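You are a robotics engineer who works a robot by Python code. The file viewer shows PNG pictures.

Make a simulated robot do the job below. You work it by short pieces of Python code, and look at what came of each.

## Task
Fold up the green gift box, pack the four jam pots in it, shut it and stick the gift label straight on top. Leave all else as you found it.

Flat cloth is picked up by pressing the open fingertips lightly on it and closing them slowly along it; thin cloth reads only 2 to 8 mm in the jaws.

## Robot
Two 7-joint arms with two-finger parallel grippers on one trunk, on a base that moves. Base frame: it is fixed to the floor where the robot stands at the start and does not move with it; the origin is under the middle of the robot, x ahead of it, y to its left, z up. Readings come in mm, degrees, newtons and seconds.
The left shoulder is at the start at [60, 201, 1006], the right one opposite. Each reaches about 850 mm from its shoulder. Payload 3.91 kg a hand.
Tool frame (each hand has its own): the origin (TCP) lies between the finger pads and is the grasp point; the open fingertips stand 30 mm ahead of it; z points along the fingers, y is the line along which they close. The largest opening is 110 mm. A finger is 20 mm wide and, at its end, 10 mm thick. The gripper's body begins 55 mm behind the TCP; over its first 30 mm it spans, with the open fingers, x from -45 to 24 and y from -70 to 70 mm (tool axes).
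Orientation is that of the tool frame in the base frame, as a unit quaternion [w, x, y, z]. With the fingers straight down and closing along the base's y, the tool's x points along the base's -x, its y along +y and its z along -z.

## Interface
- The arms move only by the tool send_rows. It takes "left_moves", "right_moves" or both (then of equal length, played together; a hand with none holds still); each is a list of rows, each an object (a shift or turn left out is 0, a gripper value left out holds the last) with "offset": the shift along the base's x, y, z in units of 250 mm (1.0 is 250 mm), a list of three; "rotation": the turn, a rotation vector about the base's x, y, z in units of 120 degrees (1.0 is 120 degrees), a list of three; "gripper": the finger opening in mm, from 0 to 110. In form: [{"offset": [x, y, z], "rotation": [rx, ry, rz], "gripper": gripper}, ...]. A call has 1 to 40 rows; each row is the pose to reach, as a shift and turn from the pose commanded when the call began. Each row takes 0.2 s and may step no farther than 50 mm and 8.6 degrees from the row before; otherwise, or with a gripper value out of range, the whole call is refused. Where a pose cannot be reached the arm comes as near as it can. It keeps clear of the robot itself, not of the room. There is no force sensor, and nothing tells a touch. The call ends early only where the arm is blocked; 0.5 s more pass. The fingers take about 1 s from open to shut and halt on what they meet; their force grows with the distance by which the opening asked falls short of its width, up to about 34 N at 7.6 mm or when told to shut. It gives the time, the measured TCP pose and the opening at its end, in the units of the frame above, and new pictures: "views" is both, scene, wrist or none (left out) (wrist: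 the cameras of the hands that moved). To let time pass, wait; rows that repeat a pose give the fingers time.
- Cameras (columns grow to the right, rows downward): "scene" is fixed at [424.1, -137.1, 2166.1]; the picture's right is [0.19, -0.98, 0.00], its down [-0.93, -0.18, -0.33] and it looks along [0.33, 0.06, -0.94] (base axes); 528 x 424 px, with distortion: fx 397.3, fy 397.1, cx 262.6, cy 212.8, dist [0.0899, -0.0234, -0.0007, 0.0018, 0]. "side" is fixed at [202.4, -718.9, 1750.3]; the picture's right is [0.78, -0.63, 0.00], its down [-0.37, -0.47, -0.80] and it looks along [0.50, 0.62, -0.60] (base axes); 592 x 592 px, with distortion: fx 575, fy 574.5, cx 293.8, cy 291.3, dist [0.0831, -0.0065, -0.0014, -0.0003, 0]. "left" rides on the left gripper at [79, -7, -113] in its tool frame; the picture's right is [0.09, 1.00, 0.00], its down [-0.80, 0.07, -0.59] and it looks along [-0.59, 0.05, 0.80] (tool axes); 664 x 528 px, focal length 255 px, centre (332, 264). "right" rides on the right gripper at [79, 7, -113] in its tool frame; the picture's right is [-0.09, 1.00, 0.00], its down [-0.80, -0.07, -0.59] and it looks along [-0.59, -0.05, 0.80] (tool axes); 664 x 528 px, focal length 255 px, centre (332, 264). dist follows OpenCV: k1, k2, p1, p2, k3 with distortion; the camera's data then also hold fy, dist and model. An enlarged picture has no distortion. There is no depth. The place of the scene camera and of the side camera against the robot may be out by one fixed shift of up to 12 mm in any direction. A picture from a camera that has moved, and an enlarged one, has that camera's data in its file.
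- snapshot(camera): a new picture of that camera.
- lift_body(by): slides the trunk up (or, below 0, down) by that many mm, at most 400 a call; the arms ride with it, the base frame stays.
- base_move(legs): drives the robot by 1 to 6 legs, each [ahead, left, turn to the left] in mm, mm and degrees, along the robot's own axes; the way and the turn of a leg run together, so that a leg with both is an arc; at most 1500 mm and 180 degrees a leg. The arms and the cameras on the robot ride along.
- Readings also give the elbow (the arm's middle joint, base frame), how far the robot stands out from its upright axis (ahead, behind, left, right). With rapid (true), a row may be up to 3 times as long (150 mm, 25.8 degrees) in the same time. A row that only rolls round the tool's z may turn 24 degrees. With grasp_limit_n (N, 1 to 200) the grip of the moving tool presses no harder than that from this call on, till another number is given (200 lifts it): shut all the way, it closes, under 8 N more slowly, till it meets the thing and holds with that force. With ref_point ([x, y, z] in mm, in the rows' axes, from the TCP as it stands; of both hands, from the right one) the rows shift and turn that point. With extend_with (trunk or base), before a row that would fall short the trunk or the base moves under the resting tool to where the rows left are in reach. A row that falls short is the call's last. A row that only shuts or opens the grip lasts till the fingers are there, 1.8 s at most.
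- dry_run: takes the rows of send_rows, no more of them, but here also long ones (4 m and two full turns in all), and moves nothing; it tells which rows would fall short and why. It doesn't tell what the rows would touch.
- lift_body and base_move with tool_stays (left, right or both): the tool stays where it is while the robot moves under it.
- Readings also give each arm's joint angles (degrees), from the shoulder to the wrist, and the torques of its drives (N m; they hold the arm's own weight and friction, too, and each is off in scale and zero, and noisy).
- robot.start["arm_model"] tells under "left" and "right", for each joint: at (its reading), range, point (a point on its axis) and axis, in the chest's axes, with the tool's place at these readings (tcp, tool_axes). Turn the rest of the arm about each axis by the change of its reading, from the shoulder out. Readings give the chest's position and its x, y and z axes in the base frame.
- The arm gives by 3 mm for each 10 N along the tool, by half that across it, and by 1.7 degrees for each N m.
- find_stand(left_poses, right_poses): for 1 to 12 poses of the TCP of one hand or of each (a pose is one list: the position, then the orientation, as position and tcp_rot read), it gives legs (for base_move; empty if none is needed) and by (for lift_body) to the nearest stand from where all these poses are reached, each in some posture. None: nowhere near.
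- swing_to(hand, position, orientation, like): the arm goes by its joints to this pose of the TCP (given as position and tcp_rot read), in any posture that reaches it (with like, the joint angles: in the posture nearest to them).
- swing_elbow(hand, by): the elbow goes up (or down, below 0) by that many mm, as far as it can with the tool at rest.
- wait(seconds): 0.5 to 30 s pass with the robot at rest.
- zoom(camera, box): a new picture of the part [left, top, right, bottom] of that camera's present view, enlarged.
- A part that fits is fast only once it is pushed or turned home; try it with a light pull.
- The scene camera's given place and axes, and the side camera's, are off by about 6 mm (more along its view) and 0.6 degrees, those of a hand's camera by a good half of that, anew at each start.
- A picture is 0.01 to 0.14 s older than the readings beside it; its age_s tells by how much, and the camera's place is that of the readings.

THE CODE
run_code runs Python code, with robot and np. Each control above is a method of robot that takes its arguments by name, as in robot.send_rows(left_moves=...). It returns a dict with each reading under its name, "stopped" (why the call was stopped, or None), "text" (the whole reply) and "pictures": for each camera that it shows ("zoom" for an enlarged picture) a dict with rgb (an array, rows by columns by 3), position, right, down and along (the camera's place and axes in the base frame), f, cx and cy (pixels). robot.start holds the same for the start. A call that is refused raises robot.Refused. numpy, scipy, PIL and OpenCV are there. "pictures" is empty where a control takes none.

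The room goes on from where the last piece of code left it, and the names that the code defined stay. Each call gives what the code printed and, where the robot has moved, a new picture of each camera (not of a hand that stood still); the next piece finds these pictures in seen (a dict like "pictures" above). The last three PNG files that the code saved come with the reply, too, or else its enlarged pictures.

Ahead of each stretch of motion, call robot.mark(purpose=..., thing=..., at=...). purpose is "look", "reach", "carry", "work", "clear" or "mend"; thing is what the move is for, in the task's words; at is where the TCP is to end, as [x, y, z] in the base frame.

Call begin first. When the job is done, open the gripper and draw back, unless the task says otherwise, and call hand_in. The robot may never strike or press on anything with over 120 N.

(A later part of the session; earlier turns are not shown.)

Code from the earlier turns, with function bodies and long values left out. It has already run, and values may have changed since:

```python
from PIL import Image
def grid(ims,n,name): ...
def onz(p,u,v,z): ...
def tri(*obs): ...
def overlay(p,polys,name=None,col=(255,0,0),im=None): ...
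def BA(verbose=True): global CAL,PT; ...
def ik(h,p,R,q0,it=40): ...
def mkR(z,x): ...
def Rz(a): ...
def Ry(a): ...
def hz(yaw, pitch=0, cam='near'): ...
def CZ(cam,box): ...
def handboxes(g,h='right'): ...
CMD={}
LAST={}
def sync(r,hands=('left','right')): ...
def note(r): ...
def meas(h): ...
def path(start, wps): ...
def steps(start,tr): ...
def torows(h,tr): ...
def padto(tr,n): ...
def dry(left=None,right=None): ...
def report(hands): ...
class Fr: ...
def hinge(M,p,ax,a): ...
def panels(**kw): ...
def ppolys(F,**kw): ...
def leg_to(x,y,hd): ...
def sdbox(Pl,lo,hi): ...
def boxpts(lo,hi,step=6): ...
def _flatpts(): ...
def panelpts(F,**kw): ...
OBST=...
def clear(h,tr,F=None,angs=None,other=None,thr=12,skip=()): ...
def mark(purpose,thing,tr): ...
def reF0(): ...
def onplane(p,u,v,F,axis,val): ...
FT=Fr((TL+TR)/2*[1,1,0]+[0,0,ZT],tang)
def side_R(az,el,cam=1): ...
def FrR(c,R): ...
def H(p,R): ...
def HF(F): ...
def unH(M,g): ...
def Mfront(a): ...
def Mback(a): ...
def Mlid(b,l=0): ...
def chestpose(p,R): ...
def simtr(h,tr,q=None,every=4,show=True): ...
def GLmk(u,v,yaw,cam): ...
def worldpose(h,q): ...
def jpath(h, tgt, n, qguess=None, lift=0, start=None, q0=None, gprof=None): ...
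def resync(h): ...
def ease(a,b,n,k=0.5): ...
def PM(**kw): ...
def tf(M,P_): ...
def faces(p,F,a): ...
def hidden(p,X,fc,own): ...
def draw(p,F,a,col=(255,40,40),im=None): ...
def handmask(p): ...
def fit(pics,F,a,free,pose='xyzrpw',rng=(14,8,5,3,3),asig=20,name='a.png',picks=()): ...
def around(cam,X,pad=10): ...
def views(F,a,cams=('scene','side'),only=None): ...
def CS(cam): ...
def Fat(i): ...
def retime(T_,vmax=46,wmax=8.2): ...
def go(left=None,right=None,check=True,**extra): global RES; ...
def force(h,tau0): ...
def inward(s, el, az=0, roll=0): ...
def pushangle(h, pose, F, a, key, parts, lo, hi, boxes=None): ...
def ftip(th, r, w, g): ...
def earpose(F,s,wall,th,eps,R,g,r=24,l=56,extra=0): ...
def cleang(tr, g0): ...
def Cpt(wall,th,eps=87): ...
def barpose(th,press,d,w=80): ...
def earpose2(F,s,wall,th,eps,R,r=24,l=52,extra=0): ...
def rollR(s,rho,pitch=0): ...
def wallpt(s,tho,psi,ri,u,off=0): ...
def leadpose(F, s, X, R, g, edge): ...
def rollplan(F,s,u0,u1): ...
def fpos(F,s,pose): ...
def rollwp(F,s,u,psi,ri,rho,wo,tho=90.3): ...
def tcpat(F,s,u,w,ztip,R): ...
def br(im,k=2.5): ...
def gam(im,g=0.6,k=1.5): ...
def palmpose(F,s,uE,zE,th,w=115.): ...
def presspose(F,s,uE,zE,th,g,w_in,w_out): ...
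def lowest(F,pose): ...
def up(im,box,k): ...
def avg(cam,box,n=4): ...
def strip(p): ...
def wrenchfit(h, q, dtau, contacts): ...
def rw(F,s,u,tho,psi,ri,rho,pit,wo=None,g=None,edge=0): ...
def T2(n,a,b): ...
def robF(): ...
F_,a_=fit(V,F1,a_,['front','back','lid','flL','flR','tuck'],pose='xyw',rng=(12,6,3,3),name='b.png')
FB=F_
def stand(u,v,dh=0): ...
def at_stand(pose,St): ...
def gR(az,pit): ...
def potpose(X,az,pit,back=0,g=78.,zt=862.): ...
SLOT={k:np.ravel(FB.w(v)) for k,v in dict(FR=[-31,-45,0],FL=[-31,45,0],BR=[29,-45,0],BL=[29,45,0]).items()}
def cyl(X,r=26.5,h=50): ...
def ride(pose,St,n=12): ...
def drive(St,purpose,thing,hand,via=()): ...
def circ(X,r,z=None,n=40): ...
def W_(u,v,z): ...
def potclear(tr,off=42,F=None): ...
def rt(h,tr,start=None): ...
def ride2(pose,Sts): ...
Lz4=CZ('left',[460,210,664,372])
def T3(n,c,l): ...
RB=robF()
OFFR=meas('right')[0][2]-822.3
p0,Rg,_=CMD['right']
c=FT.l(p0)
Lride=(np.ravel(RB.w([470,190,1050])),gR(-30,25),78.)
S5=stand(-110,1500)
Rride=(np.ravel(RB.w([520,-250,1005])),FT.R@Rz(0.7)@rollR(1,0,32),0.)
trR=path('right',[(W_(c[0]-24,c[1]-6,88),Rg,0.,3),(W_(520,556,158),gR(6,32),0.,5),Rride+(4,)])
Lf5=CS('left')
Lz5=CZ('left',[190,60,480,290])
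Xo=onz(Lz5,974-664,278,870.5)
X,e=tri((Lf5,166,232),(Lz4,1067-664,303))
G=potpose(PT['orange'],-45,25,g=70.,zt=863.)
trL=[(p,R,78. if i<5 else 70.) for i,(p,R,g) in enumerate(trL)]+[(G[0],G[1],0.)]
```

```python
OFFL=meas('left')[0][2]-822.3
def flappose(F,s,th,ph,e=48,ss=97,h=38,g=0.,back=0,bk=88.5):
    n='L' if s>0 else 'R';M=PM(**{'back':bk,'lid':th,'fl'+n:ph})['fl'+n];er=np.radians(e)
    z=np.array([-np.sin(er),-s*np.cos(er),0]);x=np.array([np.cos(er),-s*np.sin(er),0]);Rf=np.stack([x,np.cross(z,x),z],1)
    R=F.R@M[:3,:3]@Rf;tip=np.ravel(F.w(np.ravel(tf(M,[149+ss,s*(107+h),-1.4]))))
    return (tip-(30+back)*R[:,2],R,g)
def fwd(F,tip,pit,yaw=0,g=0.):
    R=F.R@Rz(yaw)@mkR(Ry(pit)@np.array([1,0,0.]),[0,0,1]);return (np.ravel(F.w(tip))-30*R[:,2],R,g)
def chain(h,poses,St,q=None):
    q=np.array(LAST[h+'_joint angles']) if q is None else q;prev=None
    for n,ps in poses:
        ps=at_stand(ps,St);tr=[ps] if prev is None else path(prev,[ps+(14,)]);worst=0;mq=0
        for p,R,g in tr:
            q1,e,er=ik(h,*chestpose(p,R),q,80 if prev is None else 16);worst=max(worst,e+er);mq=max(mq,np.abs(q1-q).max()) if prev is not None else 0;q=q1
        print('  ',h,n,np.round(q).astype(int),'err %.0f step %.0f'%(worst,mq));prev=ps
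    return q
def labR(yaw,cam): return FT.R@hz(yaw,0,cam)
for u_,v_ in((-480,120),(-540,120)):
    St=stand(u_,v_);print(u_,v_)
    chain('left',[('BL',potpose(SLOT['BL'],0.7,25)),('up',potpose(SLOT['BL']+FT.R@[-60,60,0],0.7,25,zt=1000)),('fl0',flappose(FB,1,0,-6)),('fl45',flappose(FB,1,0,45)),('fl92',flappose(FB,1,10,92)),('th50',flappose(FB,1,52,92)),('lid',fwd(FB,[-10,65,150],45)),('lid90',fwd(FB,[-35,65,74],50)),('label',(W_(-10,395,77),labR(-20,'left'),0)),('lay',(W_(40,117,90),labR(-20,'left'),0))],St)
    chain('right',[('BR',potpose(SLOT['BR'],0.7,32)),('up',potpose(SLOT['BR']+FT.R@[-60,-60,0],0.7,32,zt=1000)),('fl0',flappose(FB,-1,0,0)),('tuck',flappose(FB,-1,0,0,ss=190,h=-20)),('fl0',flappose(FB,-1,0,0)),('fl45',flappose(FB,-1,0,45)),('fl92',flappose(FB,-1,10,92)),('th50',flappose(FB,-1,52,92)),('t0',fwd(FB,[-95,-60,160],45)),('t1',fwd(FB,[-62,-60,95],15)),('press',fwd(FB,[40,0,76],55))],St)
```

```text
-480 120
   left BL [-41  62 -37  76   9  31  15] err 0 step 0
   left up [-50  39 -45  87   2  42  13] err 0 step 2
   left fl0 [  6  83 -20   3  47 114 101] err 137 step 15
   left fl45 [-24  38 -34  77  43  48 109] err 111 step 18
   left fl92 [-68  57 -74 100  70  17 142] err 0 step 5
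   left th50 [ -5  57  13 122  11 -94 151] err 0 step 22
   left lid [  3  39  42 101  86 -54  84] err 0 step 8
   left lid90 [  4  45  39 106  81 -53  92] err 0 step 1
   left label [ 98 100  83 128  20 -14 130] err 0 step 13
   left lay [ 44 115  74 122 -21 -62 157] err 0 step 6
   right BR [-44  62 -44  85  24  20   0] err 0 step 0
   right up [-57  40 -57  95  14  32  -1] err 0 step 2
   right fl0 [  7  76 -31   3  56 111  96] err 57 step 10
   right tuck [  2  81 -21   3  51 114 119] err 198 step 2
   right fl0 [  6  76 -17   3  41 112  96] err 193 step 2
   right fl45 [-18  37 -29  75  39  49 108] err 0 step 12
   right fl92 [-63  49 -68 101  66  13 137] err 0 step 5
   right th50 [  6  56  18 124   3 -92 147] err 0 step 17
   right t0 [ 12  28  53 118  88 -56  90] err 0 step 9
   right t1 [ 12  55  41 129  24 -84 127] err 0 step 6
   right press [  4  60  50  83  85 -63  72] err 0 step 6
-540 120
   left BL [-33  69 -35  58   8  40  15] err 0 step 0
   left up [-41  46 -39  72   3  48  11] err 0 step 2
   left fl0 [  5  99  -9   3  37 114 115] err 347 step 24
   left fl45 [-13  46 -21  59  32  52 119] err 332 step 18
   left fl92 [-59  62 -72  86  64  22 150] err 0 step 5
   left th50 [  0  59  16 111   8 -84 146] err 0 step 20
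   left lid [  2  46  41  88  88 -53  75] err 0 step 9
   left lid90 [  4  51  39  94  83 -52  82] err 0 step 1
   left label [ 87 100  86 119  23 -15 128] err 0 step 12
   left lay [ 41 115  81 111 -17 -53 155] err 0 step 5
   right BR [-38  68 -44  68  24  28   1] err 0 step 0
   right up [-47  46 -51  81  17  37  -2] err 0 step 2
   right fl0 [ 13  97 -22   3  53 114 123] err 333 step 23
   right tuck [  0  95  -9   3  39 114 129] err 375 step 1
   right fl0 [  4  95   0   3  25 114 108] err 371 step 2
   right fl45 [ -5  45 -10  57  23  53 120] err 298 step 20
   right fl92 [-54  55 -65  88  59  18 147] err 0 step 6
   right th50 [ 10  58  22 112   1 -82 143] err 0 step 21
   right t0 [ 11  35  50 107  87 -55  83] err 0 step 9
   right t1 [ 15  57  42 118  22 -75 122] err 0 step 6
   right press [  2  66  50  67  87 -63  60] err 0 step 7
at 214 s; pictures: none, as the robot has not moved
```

```python
def flappose(F,s,th,ph,e=60,ss=97,h=44,g=0.,back=0,bk=88.5):
    n='L' if s>0 else 'R';M=PM(**{'back':bk,'lid':th,'fl'+n:ph})['fl'+n];er=np.radians(e)
    z=np.array([-np.sin(er),-s*np.cos(er),0]);x=-np.array([np.cos(er),-s*np.sin(er),0]);Rf=np.stack([x,np.cross(z,x),z],1)
    R=F.R@M[:3,:3]@Rf;tip=np.ravel(F.w(np.ravel(tf(M,[149+ss,s*(107+h),-1.4]))))
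    return (tip-(30+back)*R[:,2],R,g)
def tipose(F,tip,az,pit,g=0.):
    R=F.R@Rz(az)@rollR(1,0,pit);return (np.ravel(F.w(tip))-30*R[:,2],R,g)
def chain(h,poses,St,dz=0,q=None):
    q=np.array(LAST[h+'_joint angles']) if q is None else q;prev=None
    for n,ps in poses:
        ps=at_stand(ps,St);ps=(ps[0]-[0,0,dz],ps[1],ps[2]);tr=[ps] if prev is None else path(prev,[ps+(14,)]);worst=0;mq=0
        for p,R,g in tr:
            q1,e,er=ik(h,*chestpose(p,R),q,80 if prev is None else 16);worst=max(worst,e+er);mq=max(mq,np.abs(q1-q).max()) if prev is not None else 0;q=q1
        print('  ',h,n,np.round(q).astype(int),'err %.0f step %.0f'%(worst,mq));prev=ps
    return q
for u_,dz in((-410,0),(-420,110)):
    St=stand(u_,115);print(u_,dz)
    chain('left',[('BL',potpose(SLOT['BL'],0.7,25)),('up',potpose(SLOT['BL']+FT.R@[-60,60,0],0.7,25,zt=1000)),('fl0',flappose(FB,1,0,-6)),('fl45',flappose(FB,1,3,45)),('fl92',flappose(FB,1,10,92)),('th45',flappose(FB,1,45,92)),('lid',tipose(FB,[-10,65,160],0,25)),('lid90',tipose(FB,[-35,65,74],0,20)),('label',(W_(-10,395,77),labR(-35,'left'),0)),('lay',(W_(40,117,90),labR(-35,'left'),0))],St,dz)
    chain('right',[('BR',potpose(SLOT['BR'],0.7,32)),('up',potpose(SLOT['BR']+FT.R@[-60,-60,0],0.7,32,zt=1000)),('tuck',tipose(FB,[90,-88,262],90,45)),('tuck2',tipose(FB,[32,-88,205],90,35)),('fl0',flappose(FB,-1,0,0)),('fl45',flappose(FB,-1,3,45)),('fl92',flappose(FB,-1,10,92)),('th45',flappose(FB,-1,45,92)),('t0',tipose(FB,[-85,-60,175],0,35)),('t1',tipose(FB,[-62,-60,95],0,60)),('press',tipose(FB,[40,0,76],0,25))],St,dz)
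```

```text
-410 0
   left BL [-49  56 -40  94  10  23  15] err 0 step 0
   left up [-64  32 -54 102  -1  38  16] err 0 step 2
   left fl0 [ -3  49  -5  45  14  90 -95] err 0 step 13
   left fl45 [-19  25 -17  90  10  44 -49] err 0 step 5
   left fl92 [-67  34 -57 106  -7  22  25] err 0 step 8
   left th45 [-79  67 -65 136  14 -44  38] err 0 step 6
   left lid [-65  36 -51  97   0  42  20] err 0 step 8
   left lid90 [-59  41 -44 105   2  32  20] err 0 step 1
   left label [  14   48  -44  128  -76 -107  -88] err 4 step 25
   left lay [  -5   56    7  133  -23  -85 -116] err 0 step 6
   right BR [-52  56 -45 100  22  12   3] err 0 step 0
   right up [-72  34 -66 109  10  28   4] err 0 step 2
   right tuck [ -6  48  -8  38  31  94 -88] err 0 step 13
   right tuck2 [ -8  36  -4  66  18  78 -90] err 0 step 3
   right fl0 [  0  46  -1  49  11  86 -92] err 0 step 2
   right fl45 [-13  24 -11  89   8  45 -50] err 0 step 4
   right fl92 [-62  30 -52 107 -15  22  28] err 0 step 9
   right th45 [-76  67 -67 137   8 -48  41] err 0 step 7
   right t0 [-95  29 -73 118  -8  29  30] err 0 step 8
   right t1 [-88  61 -67 136   2 -26  43] err 0 step 5
   right press [-51  49 -35  89  -5  34  28] err 0 step 6
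-420 110
   left BL [-42  69 -35  91  19  11   9] err 0 step 0
   left up [-53  44 -47 108  12  20   6] err 0 step 2
   left fl0 [  7  56  11  51   1  77 -95] err 0 step 12
   left fl45 [ -4  35  -2  95   5  28 -51] err 0 step 5
   left fl92 [-56  48 -49 111  21   4   2] err 0 step 6
   left th45 [-50  71 -34 129  28 -69  18] err 0 step 7
   left lid [-62  52 -55 103  28  26  -1] err 0 step 10
   left lid90 [-53  58 -44 106  31  18  -3] err 0 step 1
   left label [  26   67  -32  116  -73 -106  -97] err 24 step 23
   left lay [  13   79   13  120  -39  -85 -129] err 0 step 5
   right BR [-40  68 -33  97  31  -1  -5] err 0 step 0
   right up [-54  43 -49 114  25   8  -9] err 0 step 2
   right tuck [  9  52  18  50  11  78 -90] err 0 step 11
   right tuck2 [  9  44  17  73   3  63 -88] err 0 step 2
   right fl0 [ 12  54  16  56  -3  73 -90] err 0 step 2
   right fl45 [  3  34   4  95   0  29 -50] err 0 step 4
   right fl92 [-52  45 -47 112  14   2   5] err 0 step 6
   right th45 [-46  70 -35 131  23 -72  18] err 0 step 7
   right t0 [-78  44 -60 125  34   7  -5] err 0 step 8
   right t1 [-54  63 -30 133  29 -54  11] err 0 step 6
   right press [-53  68 -47  90  35  23   0] err 0 step 8
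at 214 s; pictures: none, as the robot has not moved
```

```python
RB=robF();p0,Rg,_=CMD['left'];c=FT.l(p0)
S3=stand(-410,115);V1=stand(-400,800)
Lride=(np.ravel(RB.w([465,215,1050])),RB.R@Rz(0.7)@rollR(1,0,25),0.)
trL=path('left',[(W_(c[0]-8,c[1]+6,92),Rg,0.,3),(W_(c[0]-50,c[1]+50,175),gR(-28,25),0.,4),Lride+(5,)])
clear('left',trL,thr=25);potclear(trL,40);simtr('left',trL,every=4)
for h,ps in(('left',Lride),('right',CMD['right'])):
    rr=ride2(ps,[V1,S3]);clear(h,rr,FB,a_,thr=50);potclear(rr,40)
mark('carry','peach jam pot',trL);go(left=trL)
r=drive(S3,'carry','pear and peach jam pots','right',via=[V1])
print(FT.l(CMD['left'][0]),FT.l(CMD['right'][0]),LAST['left_opening'],LAST['right_opening'])
V=views(FB,a_);F_,a_=fit(V,FB,a_,['front','back','lid','flL','flR','tuck'],pose='xyw',rng=(6,3,3),name='b.png')
```

```text
left near: tipA-bench 21@0, tipB-bench 21@0
pot near {'hub': (10, 1), 'ring': (25, 2)}
  left 0 [ -7  39  -4  95  -1  29 -44] err 0
  left 4 [-12  26  -9  98  -2  37 -35] err 0
  left 8 [-27  12 -21 104 -16  43  -3] err 0
  left 11 [-34   7 -24 105 -27  49  21] err 0
left near: 
pot near {}
right near: 
pot near {}
t 217.9 rows 12
left p [ 596.1 1451.1 1050.2] dp [ 0.8 -0.6  0.2] dR [ 0.3  0.1 -0.1] g 51.3 q [-32   7 -22 105 -28  49  22] tau [-5.16, -2.58, 1.12, -7.0, -0.06, -0.51, 0.08]
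t 225.7 None base FT [-417.   101.1   -0.2] 11.8
[ 53.  309.4 230.1] [ 104.9 -150.6  186.3] 51.3 50.7
fit: n 180 med 0.46 c [ 701.6 -166.9  823. ] rpy [ 0.   0.  13.1] {'front': (88.6, 0), 'back': (88.7, 0), 'lid': (-0.1, 0), 'flL': (-5.9, 48), 'flR': (0.8, 27), 'tuck': (-1.6, 84)}
at 226 s; pictures: scene, right, left, side, b.png
```

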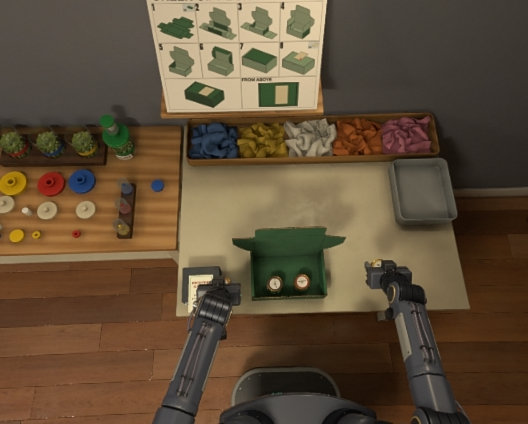

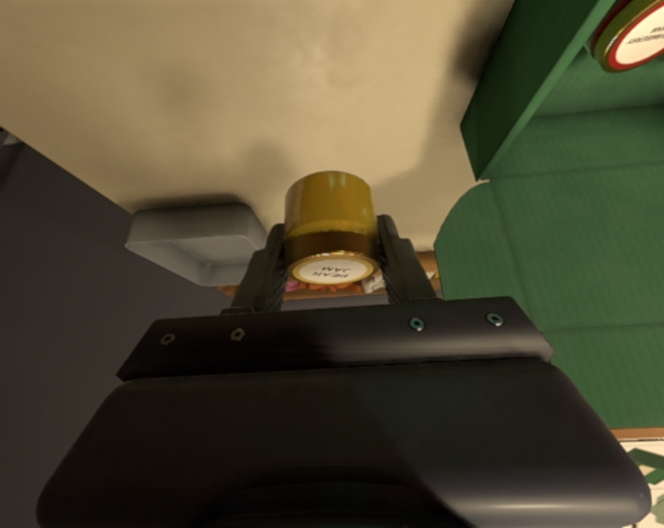

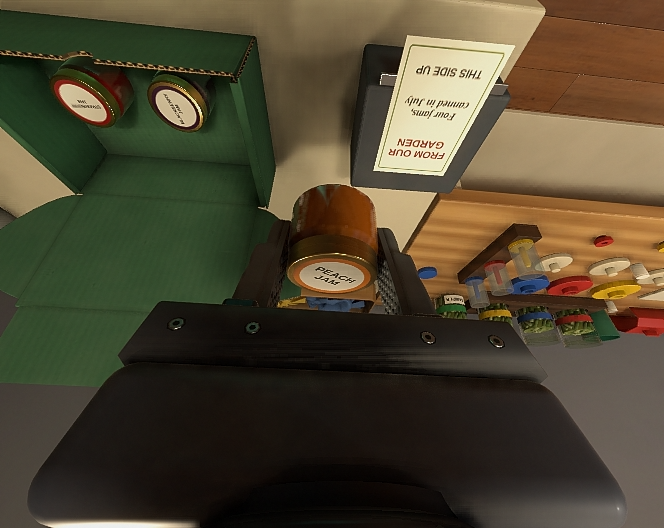

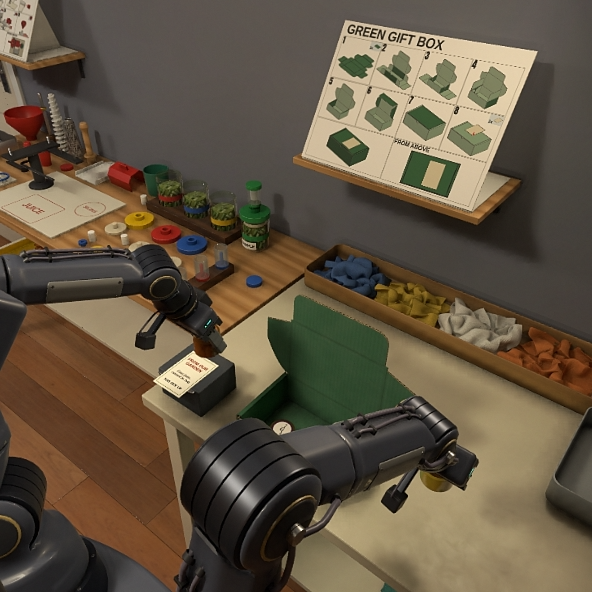

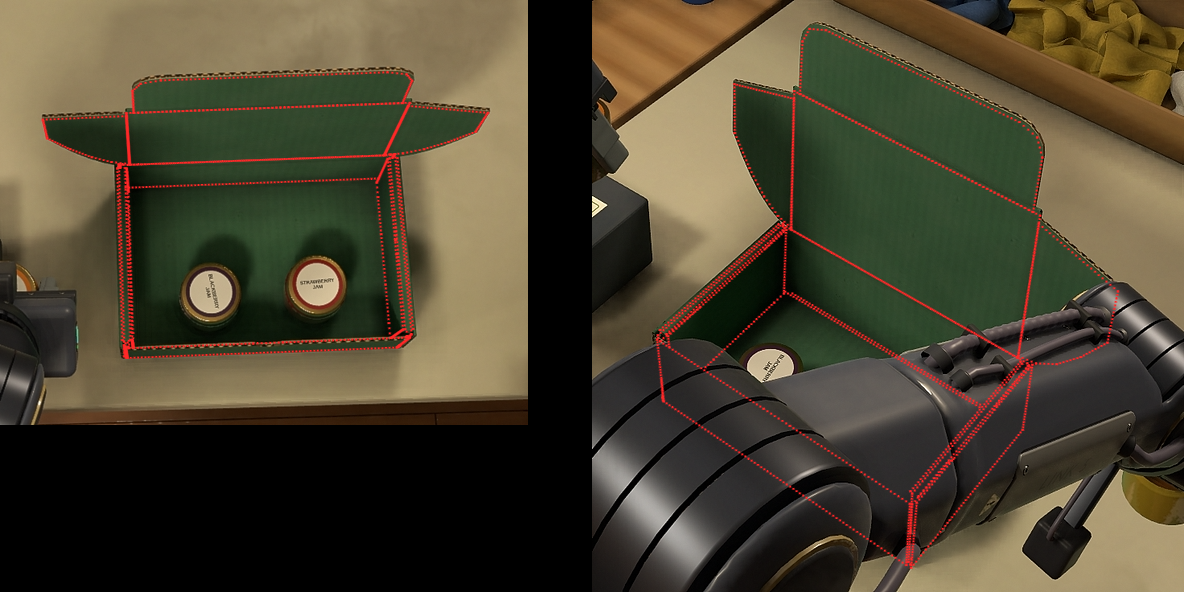

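```python
FB=F_
for n,(x,y) in(('black',(211,291)),('straw',(318,285))):
    X=onz(V[0],x,y,871.5);OBST[n]=cyl(X,h=52);print(n,FB.l(X))
Llab=CZ('left',[330,20,540,200]);Image.fromarray(Llab['rgb']).save('a.png')
SLOT.update({k:np.ravel(FB.w(v)) for k,v in dict(BR=[31,-44,0],BL=[31,44,0]).items()})
def relR(h):
    # the hand's present orientation, turned about the vertical to the box's yaw
    R=meas(h)[1];y=np.degrees(np.arctan2(R[1,1],R[0,1]))-90;return Rz(FB.ang-y)@R
Rp=relR('left');Pp=(np.array([*SLOT['BL'][:2],823+OFFL+0.3]),Rp,0.);c=FT.l(Pp[0])
trL=path('left',[(W_(c[0]-22,c[1]+45,165),Rp,0.,5),(W_(c[0]+1,c[1]+2,112),Rp,0.,3),(Pp[0]+[0,0,14],Rp,0.,4),Pp+(2,)])
clear('left',trL,FB,a_,other=('right',[meas('right')]),thr=20);potclear(trL,40);print(steps('left',trL));dry(left=trL)
```

```text
black [-30.1  42.7  48.5]
straw [-28.5 -46.6  48.5]
left near: tipA-floor 9@13, tipB-floor 9@13, body-rL 10@13, body-iL 10@13, tipA-table 11@13, tipB-table 11@13, body-oL 16@13, midA-black 17@13, midB-black 17@13
pot near {'back': (17, 13), 'lid': (17, 7), 'black': (8, 10)}
(np.float64(34.9), np.float64(0.2))
left 14 rows, max step (np.float64(34.9), np.float64(0.2))
every row is in reach
at 226 s; pictures: scene, side, a.png
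```

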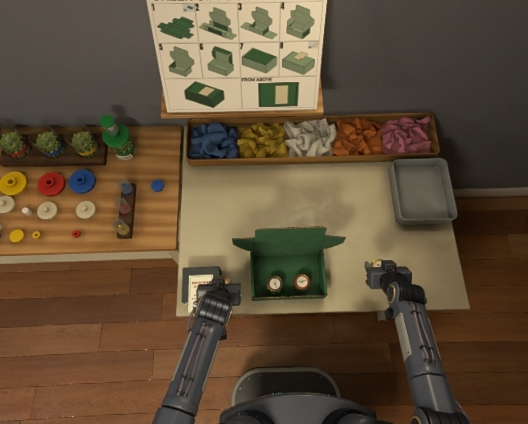

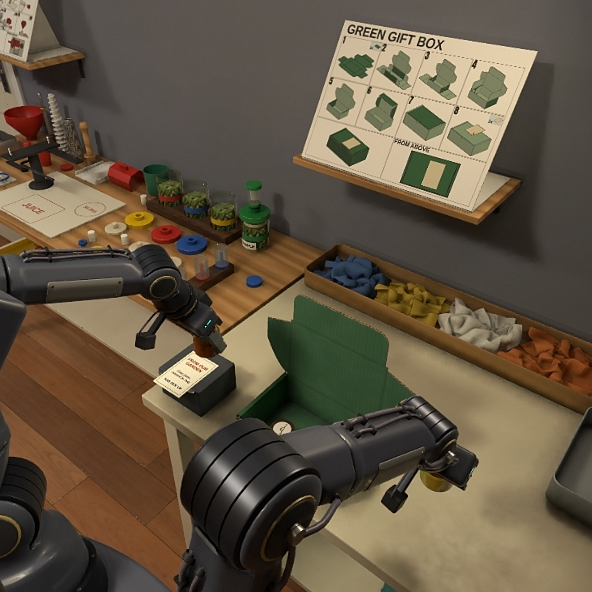

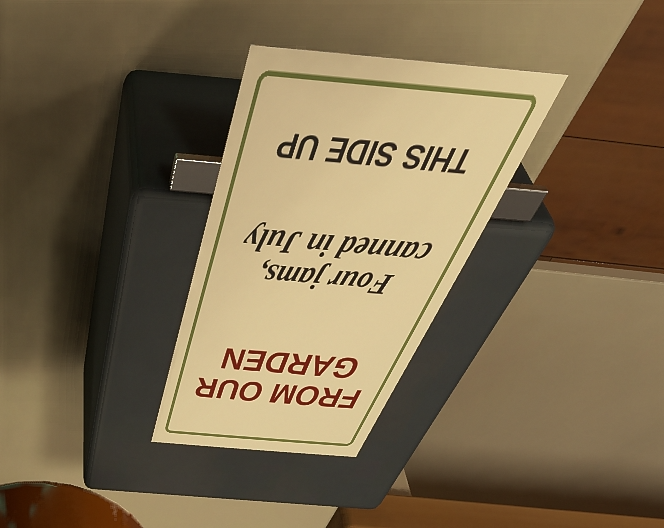

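```python
mark('carry','peach jam pot',trL);go(left=trL)
print(FB.l(meas('left')[0]))
# plan: left lets go and goes to its lid flap, right brings the pear pot
OBST['peach']=cyl(meas('left')[0],h=52)
p0,R0_,_=CMD['left'];c=FT.l(p0);rel=[(p0,R0_,63.)]
bk=a_['back']+a_['lid']*0.6
GL=flappose(FB,1,0,-6,g=30.,bk=bk);GLb=flappose(FB,1,0,-6,g=34.,back=55,bk=bk)
tr1=path(rel[0],[(p0+FT.R@[-6,1,50],R0_,63.,3),(W_(c[0]-42,c[1]+40,165),gR(-8,25),55.,4),(W_(c[0]-15,c[1]+135,265),gR(-62,28),42.,7),GLb+(5,),GL+(3,)])
Rq=relR('right');Pq=(np.array([*SLOT['BR'][:2],823+OFFR+0.3]),Rq,0.);cq=FT.l(Pq[0])
tr2=path('right',[(W_(cq[0]-22,cq[1]-60,160),Rq,0.,6),(W_(cq[0]+1,cq[1]-2,112),Rq,0.,3),(Pq[0]+[0,0,14],Rq,0.,4),Pq+(2,)])
tr2=[CMD['right']]*(len(tr1)-len(tr2))+tr2
clear('left',tr1,FB,a_,other=('right',tr2),thr=25);clear('right',tr2,FB,a_,other=('left',tr1),thr=20);potclear(tr2,39)
print(steps(rel[0],tr1));dry(left=tr1,right=tr2);simtr('left',tr1,every=4)
```

```text
t 228.8 rows 14
left p [ 721.9 -117.1  866.3] dp [ 0.  -0.1  3.3] dR [ 0.   0.1 -0.4] g 51.3 q [-35  48 -22  94 -27  25  42] tau [-6.88, -7.38, -1.27, -4.83, 0.02, -0.19, 0.11]
[31.  43.9 43.3]
left near: tipB-peach 4@1, midB-peach 5@0, midA-peach 5@0, tipA-peach 5@0, midB-flL 15@21, tipB-flL 15@21, tipA-flL 15@21, midA-flL 15@21, body-rL 18@0, body-iL 18@0, midA-iL 20@2, midA-rL 20@2, tipA-iL 20@3, tipA-rL 20@3, tipA-floor 21@0, tipB-floor 21@0, rootA-iL 22@0, midB-black 22@0, rootA-rL 22@0, midA-black 22@0, body-oL 22@0, midA-ebL 23@1, tipB-back 23@0, tipA-back 23@0, tipA-table 23@0, tipB-table 24@0, tipA-ebL 25@3
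right near: body-rR 9@21, body-iR 9@21, tipB-floor 9@21, tipA-floor 9@21, tipB-table 12@21, tipA-table 12@21, midA-straw 12@21, midB-straw 12@21, body-efR 15@21, body-oR 15@21, tipA-back 19@21, tipB-back 19@21, tipA-lid 19@16, tipB-lid 19@16, cam-front 20@21
pot near {'back': (17, 21), 'lid': (17, 15), 'straw': (7, 21)}
(np.float64(25.1), np.float64(9.3))
left 22 rows, max step (np.float64(25.1), np.float64(9.3))
right 22 rows, max step (np.float64(32.1), np.float64(0.1))
every row is in reach
  left 0 [-35  48 -21  94 -27  26  42] err 0
  left 4 [-36  35 -19  97 -27  35  36] err 0
  left 8 [-24  22  -9  96 -19  43   5] err 0
  left 12 [ -1  22   4  78   0  64 -52] err 0
  left 16 [  6  41  11  47   3  91 -84] err 0
  left 20 [  6  50  12  39   1  94 -91] err 0
  left 21 [  6  50  13  43   0  91 -91] err 0
at 229 s; pictures: scene, left, side
```

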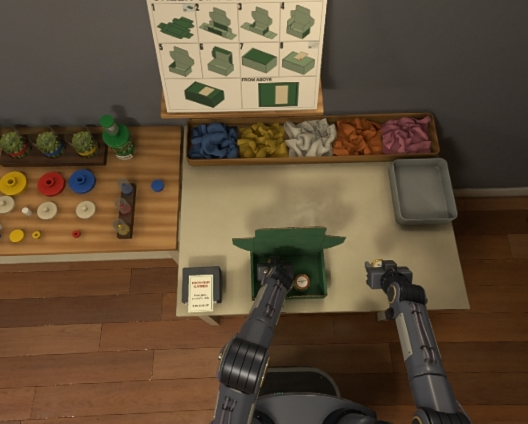

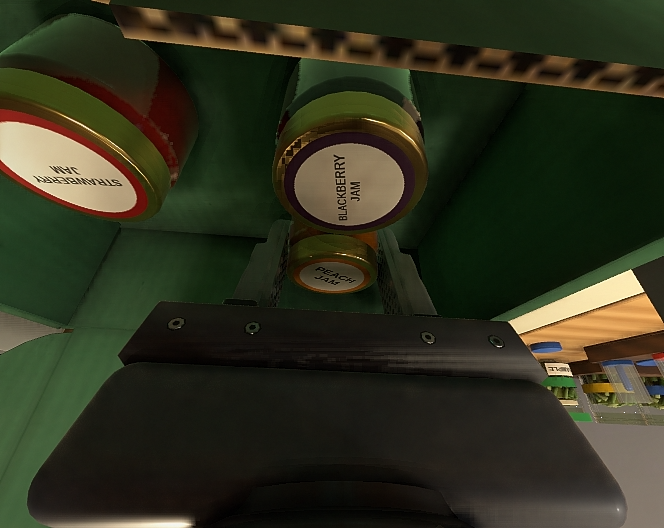

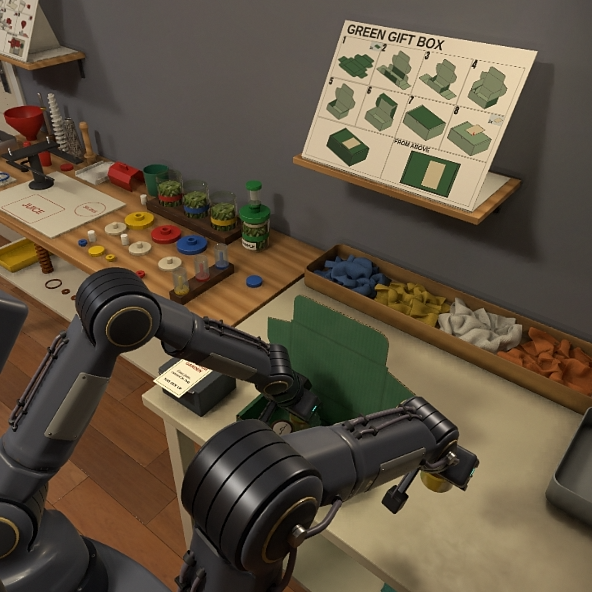

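```python
mark('clear','peach jam pot',rel+tr1[:3]);go(left=rel)
T_=retime({'left':tr1,'right':tr2});t1=[(p,R,63. if i<5 else g) for i,(p,R,g) in enumerate(T_['left'])];t1=cleang(t1,63.)
mark('carry','pear jam pot',tr2);go(left=t1,right=T_['right'])
print(FB.l(meas('right')[0]))
V=views(FB,a_);F_,a_=fit(V,FB,a_,['lid','flL','flR','tuck'],pose='xyw',rng=(5,3),name='b.png')
```

```text
t 229.6 rows 1
left p [ 720.9 -116.4  862.8] dp [-1.   0.6 -0.2] dR [ 0.1  0.2 -0.2] g 63.2 q [-35  48 -22  94 -27  25  42] tau [-7.61, -9.1, -1.09, -5.18, 0.01, -0.43, 0.06]
t 235.6 rows 23
left p [ 746.6   14.  1019.7] dp [-0.2  0.3  0.3] dR [-0.3  0.2 -0.3] g 30.1 q [  5  50  11  43   2  91 -92] tau [-8.09, -10.99, 1.28, -6.05, 0.5, -0.03, 0.01]
right p [ 740.2 -203.1  864.6] dp [-1.6 -0.4  2. ] dR [-0.1 -0.1  0.2] g 50.7 q [-53  57 -44  97  17  14  10] tau [-3.94, -11.73, -1.34, -4.42, 0.0, -0.19, 0.07]
[ 29.4 -44.   41.6]
fit: n 206 med 0.36 c [ 700.6 -167.1  823. ] rpy [ 0.   0.  13.3] {'lid': (-0.6, 0), 'flL': (-6.4, 20), 'flR': (1.0, 47), 'tuck': (-1.0, 85)}
at 236 s; pictures: scene, right, left, side, b.png
```

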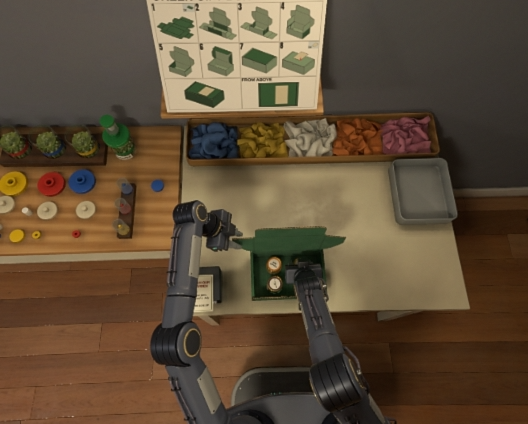

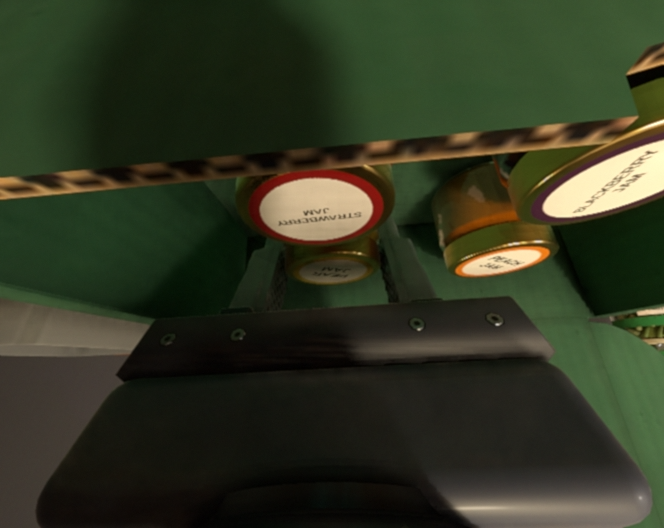

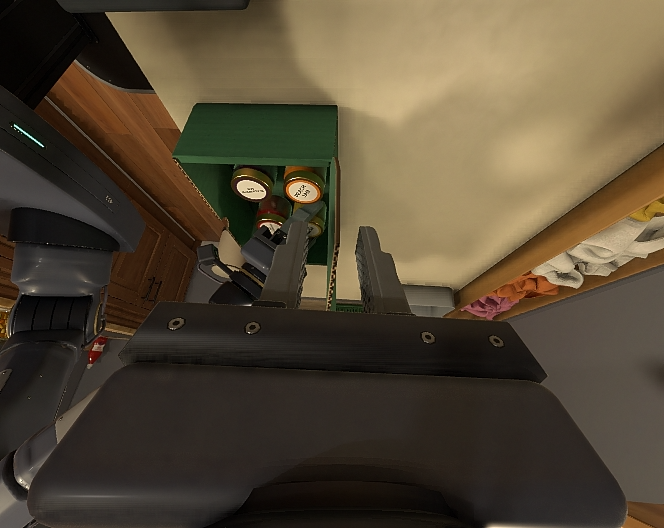

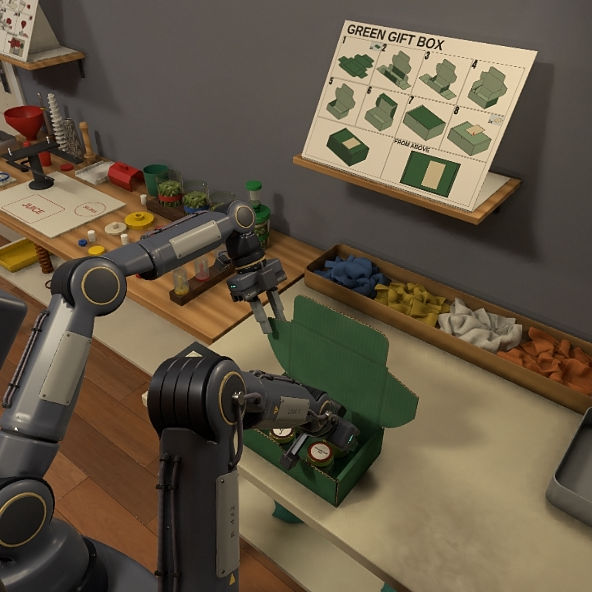

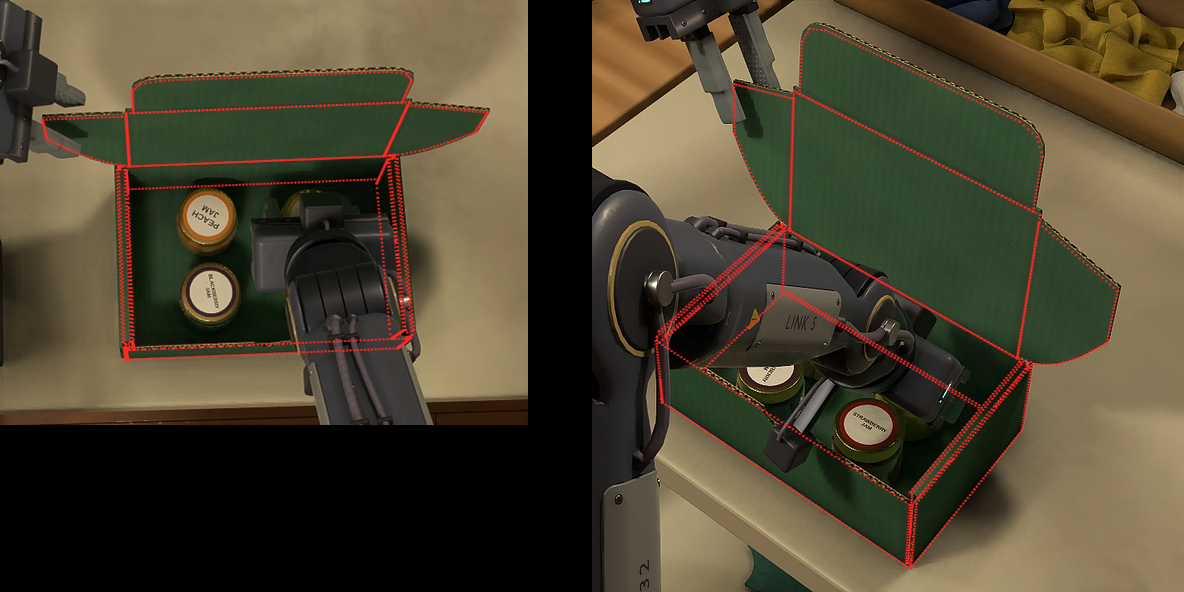

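```python
FB=Fr((F_.c+FB.c)/2,(F_.ang+FB.ang)/2);bk=a_['back']+a_['lid']*0.6
OBST['pear']=cyl(meas('right')[0],h=52)
def tuckpose(F,tau_,r,pit=42,v=-90.,gap=0,th=0):
    M=PM(back=bk,lid=th,tuck=tau_)['tuck'];X=np.ravel(tf(M,[292.5+r,v,-2.8-gap]))
    R=F.R@Rz(90)@rollR(1,0,pit);Rl=F.R.T@R;n=-M[:3,2]
    cs=[Rl@[9,y,29.5] for y in(-9,9)];cn=min(cs,key=lambda k:k@n)
    front=min(cs,key=lambda k:k[0]);X=X+n*((front-cn)@n)
    return (np.ravel(F.w(X-front)),R,0.)
p0,R0_,_=CMD['right'];c=FT.l(p0);rel=[(p0,R0_,63.)]
TP=lambda tip,az,pit,g:tipose(FB,tip,az,pit,g)
tr1=path(rel[0],[(p0+FT.R@[-8,-1,50],R0_,63.,3),(W_(c[0]-42,c[1]-40,168),gR(10,32),50.,4),TP([30,-165,262],65,38,15.)+(7,),TP([104,-122,290],90,42,0.)+(5,),tuckpose(FB,0,46,gap=6)+(3,)])
tr1=rt('right',tr1,rel[0]);tr1=cleang([(p,R,63. if i<5 else g) for i,(p,R,g) in enumerate(tr1)],63.)
taus=[6,16,29,43,57,71,85,97,107,113]
tr2=[tuckpose(FB,t,46+9*min(t,90)/90) for t in taus]
GR=flappose(FB,-1,0,1,g=30.,bk=bk);GRb=flappose(FB,-1,0,1,g=30.,back=52,bk=bk)
tr3=cleang(path(tr2[-1],[TP([38,-128,240],90,38,10.)+(3,),GRb+(4,),GR+(3,)]),0.)
clear('right',tr1[2:],FB,a_,other=('left',[meas('left')]),thr=18)
clear('right',tr2,FB,lambda i:{**a_,'tuck':taus[i]},other=('left',[meas('left')]),thr=18)
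clear('right',tr3[2:],FB,{**a_,'tuck':57},thr=18)
for t in tr2: print(FB.l(t[0]+30*t[1][:,2]),end=' ')
print(steps(rel[0],tr1+tr2+tr3),len(tr1));dry(right=tr1+tr2+tr3);simtr('right',tr1+tr2+tr3,every=5)
```

```text
right near: tipA-tuck 4@20, midA-tuck 5@20, tipA-pear 9@0, tipB-pear 10@0, tipB-tuck 14@20, midB-tuck 15@20
right near: tipA-tuck -0@3, tipB-tuck 0@7, midA-tuck 5@0, midB-tuck 12@0
right near: tipA-flR 15@6, midA-flR 15@7, midB-flR 15@7, tipB-flR 15@7
[ 87.1 -83.  269.2] [ 78.8 -83.  269.1] [ 68.  -83.  266.7] [ 57.1 -83.  261.3] [ 47.5 -83.  253.2] [ 40.  -83.  242.7] [ 35.3 -83.  230.4] [ 34.2 -83.  220.6] [ 34.6 -83.  214. ] [ 35.1 -83.  210. ] (np.float64(25.1), np.float64(8.0)) 23
right 43 rows, max step (np.float64(25.1), np.float64(8.0))
every row is in reach
  right 0 [-54  57 -45  97  17  15  10] err 0
  right 5 [-61  41 -50 102  10  24   4] err 0
  right 10 [-37  19 -32  95  13  42 -40] err 0
  right 15 [-12  30 -19  62  28  80 -82] err 0
  right 20 [ -6  58  -9  14  31 106 -81] err 0
  right 25 [-10  45  -7  44  27  91 -86] err 0
  right 30 [ -8  38  -5  63  25  79 -91] err 0
  right 35 [ -5  37  -4  57  21  86 -90] err 0
  right 40 [ -3  47  -5  42  13  92 -90] err 0
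  right 42 [ -3  48  -4  48  13  86 -90] err 0
at 236 s; pictures: scene, side
```

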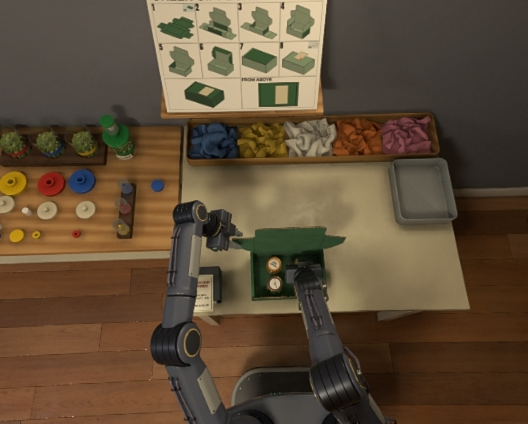

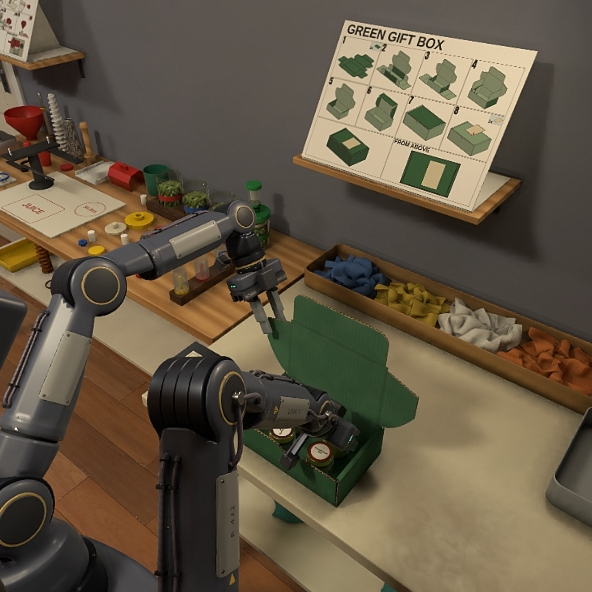

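```python
tr1=path(rel[0],[(p0+FT.R@[-8,-1,50],R0_,63.,3),(W_(c[0]-42,c[1]-40,168),gR(10,32),50.,4),TP([30,-160,255],65,42,15.)+(7,),TP([99,-124,276],90,50,0.)+(5,),tuckpose(FB,0,46,pit=50,gap=7)+(3,)])
tr1=rt('right',tr1,rel[0]);tr1=cleang([(p,R,63. if i<5 else g) for i,(p,R,g) in enumerate(tr1)],63.)
taus=[0,9,21,35,49,63,77,90,101,109,114]
tr2=[tuckpose(FB,t,46+9*min(t,90)/90,pit=50-10*t/114) for t in taus]
clear('right',tr1[2:],FB,a_,other=('left',[meas('left')]),thr=18);simtr('right',tr1+tr2,every=4)
mark('clear','pear jam pot',rel+tr1[:3]);go(left=[CMD['left'][:2]+(0.,)],right=rel,grasp_limit_n=30)
print('left g',LAST['left_opening'])
mark('work','tuck of the gift box lid',tr2);go(right=tr1+tr2)
print(FB.l(meas('left')[0]),LAST['left_opening'])
aa={**a_,'tuck':112};V=views(FB,aa);F_,a2=fit(V,FB,aa,['lid','flL','flR','tuck'],pose='xyw',rng=(10,6,3,3),name='b.png')
```

```text
right near: tipA-tuck 5@20, midA-tuck 6@20, tipA-pear 10@0, tipB-pear 10@0, tipB-tuck 15@20, midB-tuck 17@20
  right 0 [-54  57 -45  97  17  15  10] err 0
  right 4 [-61  46 -50 100  13  23   8] err 0
  right 8 [-52  25 -43 102   6  31 -15] err 0
  right 12 [-22  19 -24  87  24  54 -66] err 0
  right 16 [ -6  36 -14  57  35  84 -89] err 0
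  right 20 [ -3  53  -6  28  35  99 -86] err 0
  right 24 [ -5  48  -4  39  32  92 -87] err 0
  right 28 [ -7  39  -3  57  26  84 -89] err 0
  right 32 [ -7  38  -2  64  22  78 -90] err 0
  right 33 [ -7  38  -2  64  22  78 -90] err 0
t 237.5 rows 1
left p [ 746.6   13.3 1020.3] dp [-0.2 -0.4  0.9] dR [-0.4  0.3 -0.1] g 1.9 q [  5  49  11  44   2  91 -92] tau [-9.11, -11.56, 1.73, -6.61, 0.64, -0.35, 0.06]
right p [ 741.3 -204.2  864.4] dp [-0.5 -1.5  1.8] dR [-0.2 -0.1  0.1] g 62.9 q [-53  57 -44  98  17  14  10] tau [-4.04, -12.58, -1.59, -4.72, -0.03, -0.59, 0.04]
left g 1.9
t 244.7 rows 34
right p [ 757.1 -260.1 1055.1] dp [-1.5 -1.7  0. ] dR [ 0.3  0.  -0.3] g 0.1 q [-16  39 -19  65  32  80 -96] tau [-5.64, -12.72, 1.72, -5.63, 0.59, 0.3, 0.0]
[ 85.8 164.9 197.6] 1.9
fit: n 58 med 1.52 c [ 693.1 -164.1  823. ] rpy [ 0.   0.  11.2] {'lid': (-0.4, 0), 'flL': (-9.5, 16), 'flR': (1.0, 0), 'tuck': (120.9, 7)}
at 245 s; pictures: scene, right, left, side, b.png
```

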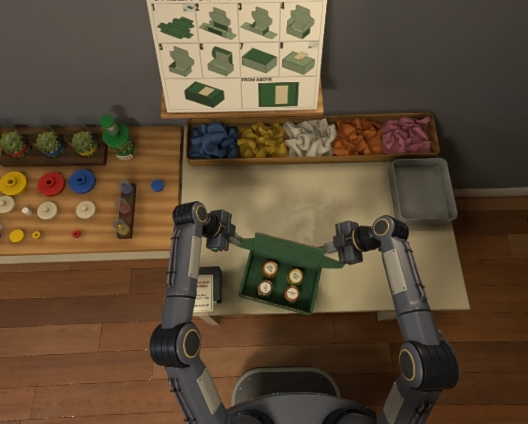

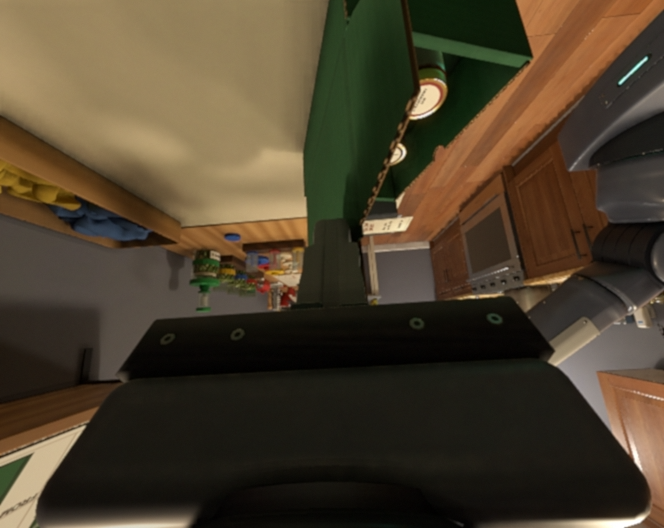

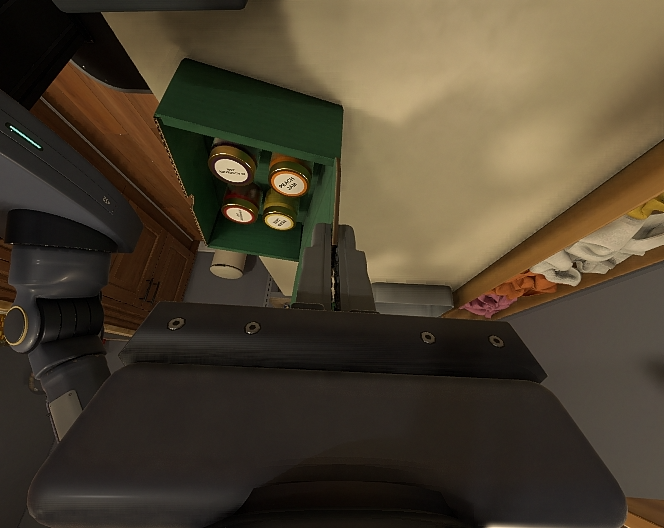

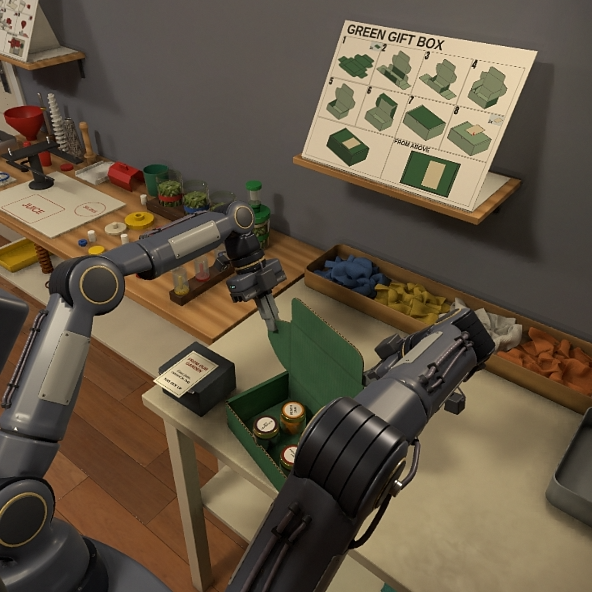

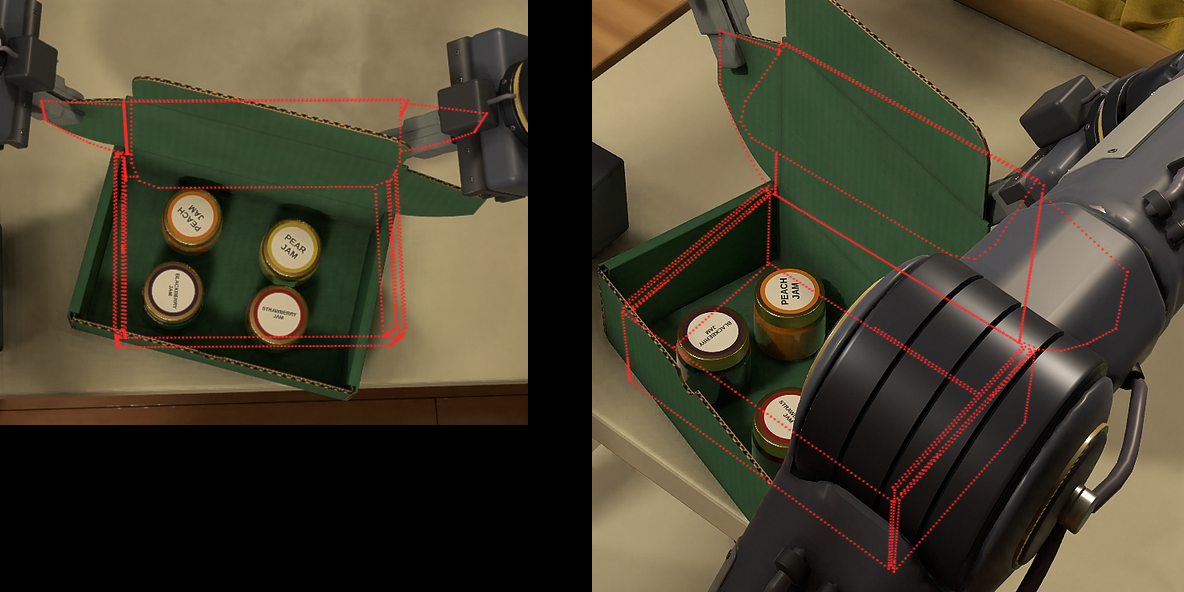

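```python
pv=np.ravel(FB.w([75,107,0]));dA=-16.
Fg=Fr(pv+Rz(dA)@(FB.c-pv),FB.ang+dA)
aa={**a_,'tuck':5,'flL':-22};V=views(Fg,aa);Lf=CS('left');Rf=CS('right')
F_,a2=fit(V,Fg,aa,['lid','flL','flR','tuck'],pose='xyw',rng=(14,8,5,3,3),name='b.png')
print(FT.l(F_.c),F_.ang-FT.ang,[FT.l(F_.w([-75,s*119,0])) for s in(1,-1)])
m=meas('right');print('right tip',F_.l(m[0]+30*m[1][:,2]));m=meas('left');print('left tip',F_.l(m[0]+30*m[1][:,2]))
grid([draw(Lf,F_,a2),draw(Rf,F_,a2)],2,'a.png')
```

```text
fit: n 165 med 0.51 c [ 671.1 -148.6  823. ] rpy [ 0.   0.  -3.6] {'lid': (1.9, 0), 'flL': (7.8, 8), 'flR': (-0.5, 15), 'tuck': (-0.4, 69)}
[ 91.3 134.3   2.8] -16.045477406539725 [array([ 52.1, 269.4,   2.8]), array([-13.7,  40.7,   2.8])]
right tip [ 87.3 -87.4 209.2]
left tip [ 68.2 151.1 171.7]
at 245 s; pictures: b.png, a.png
```

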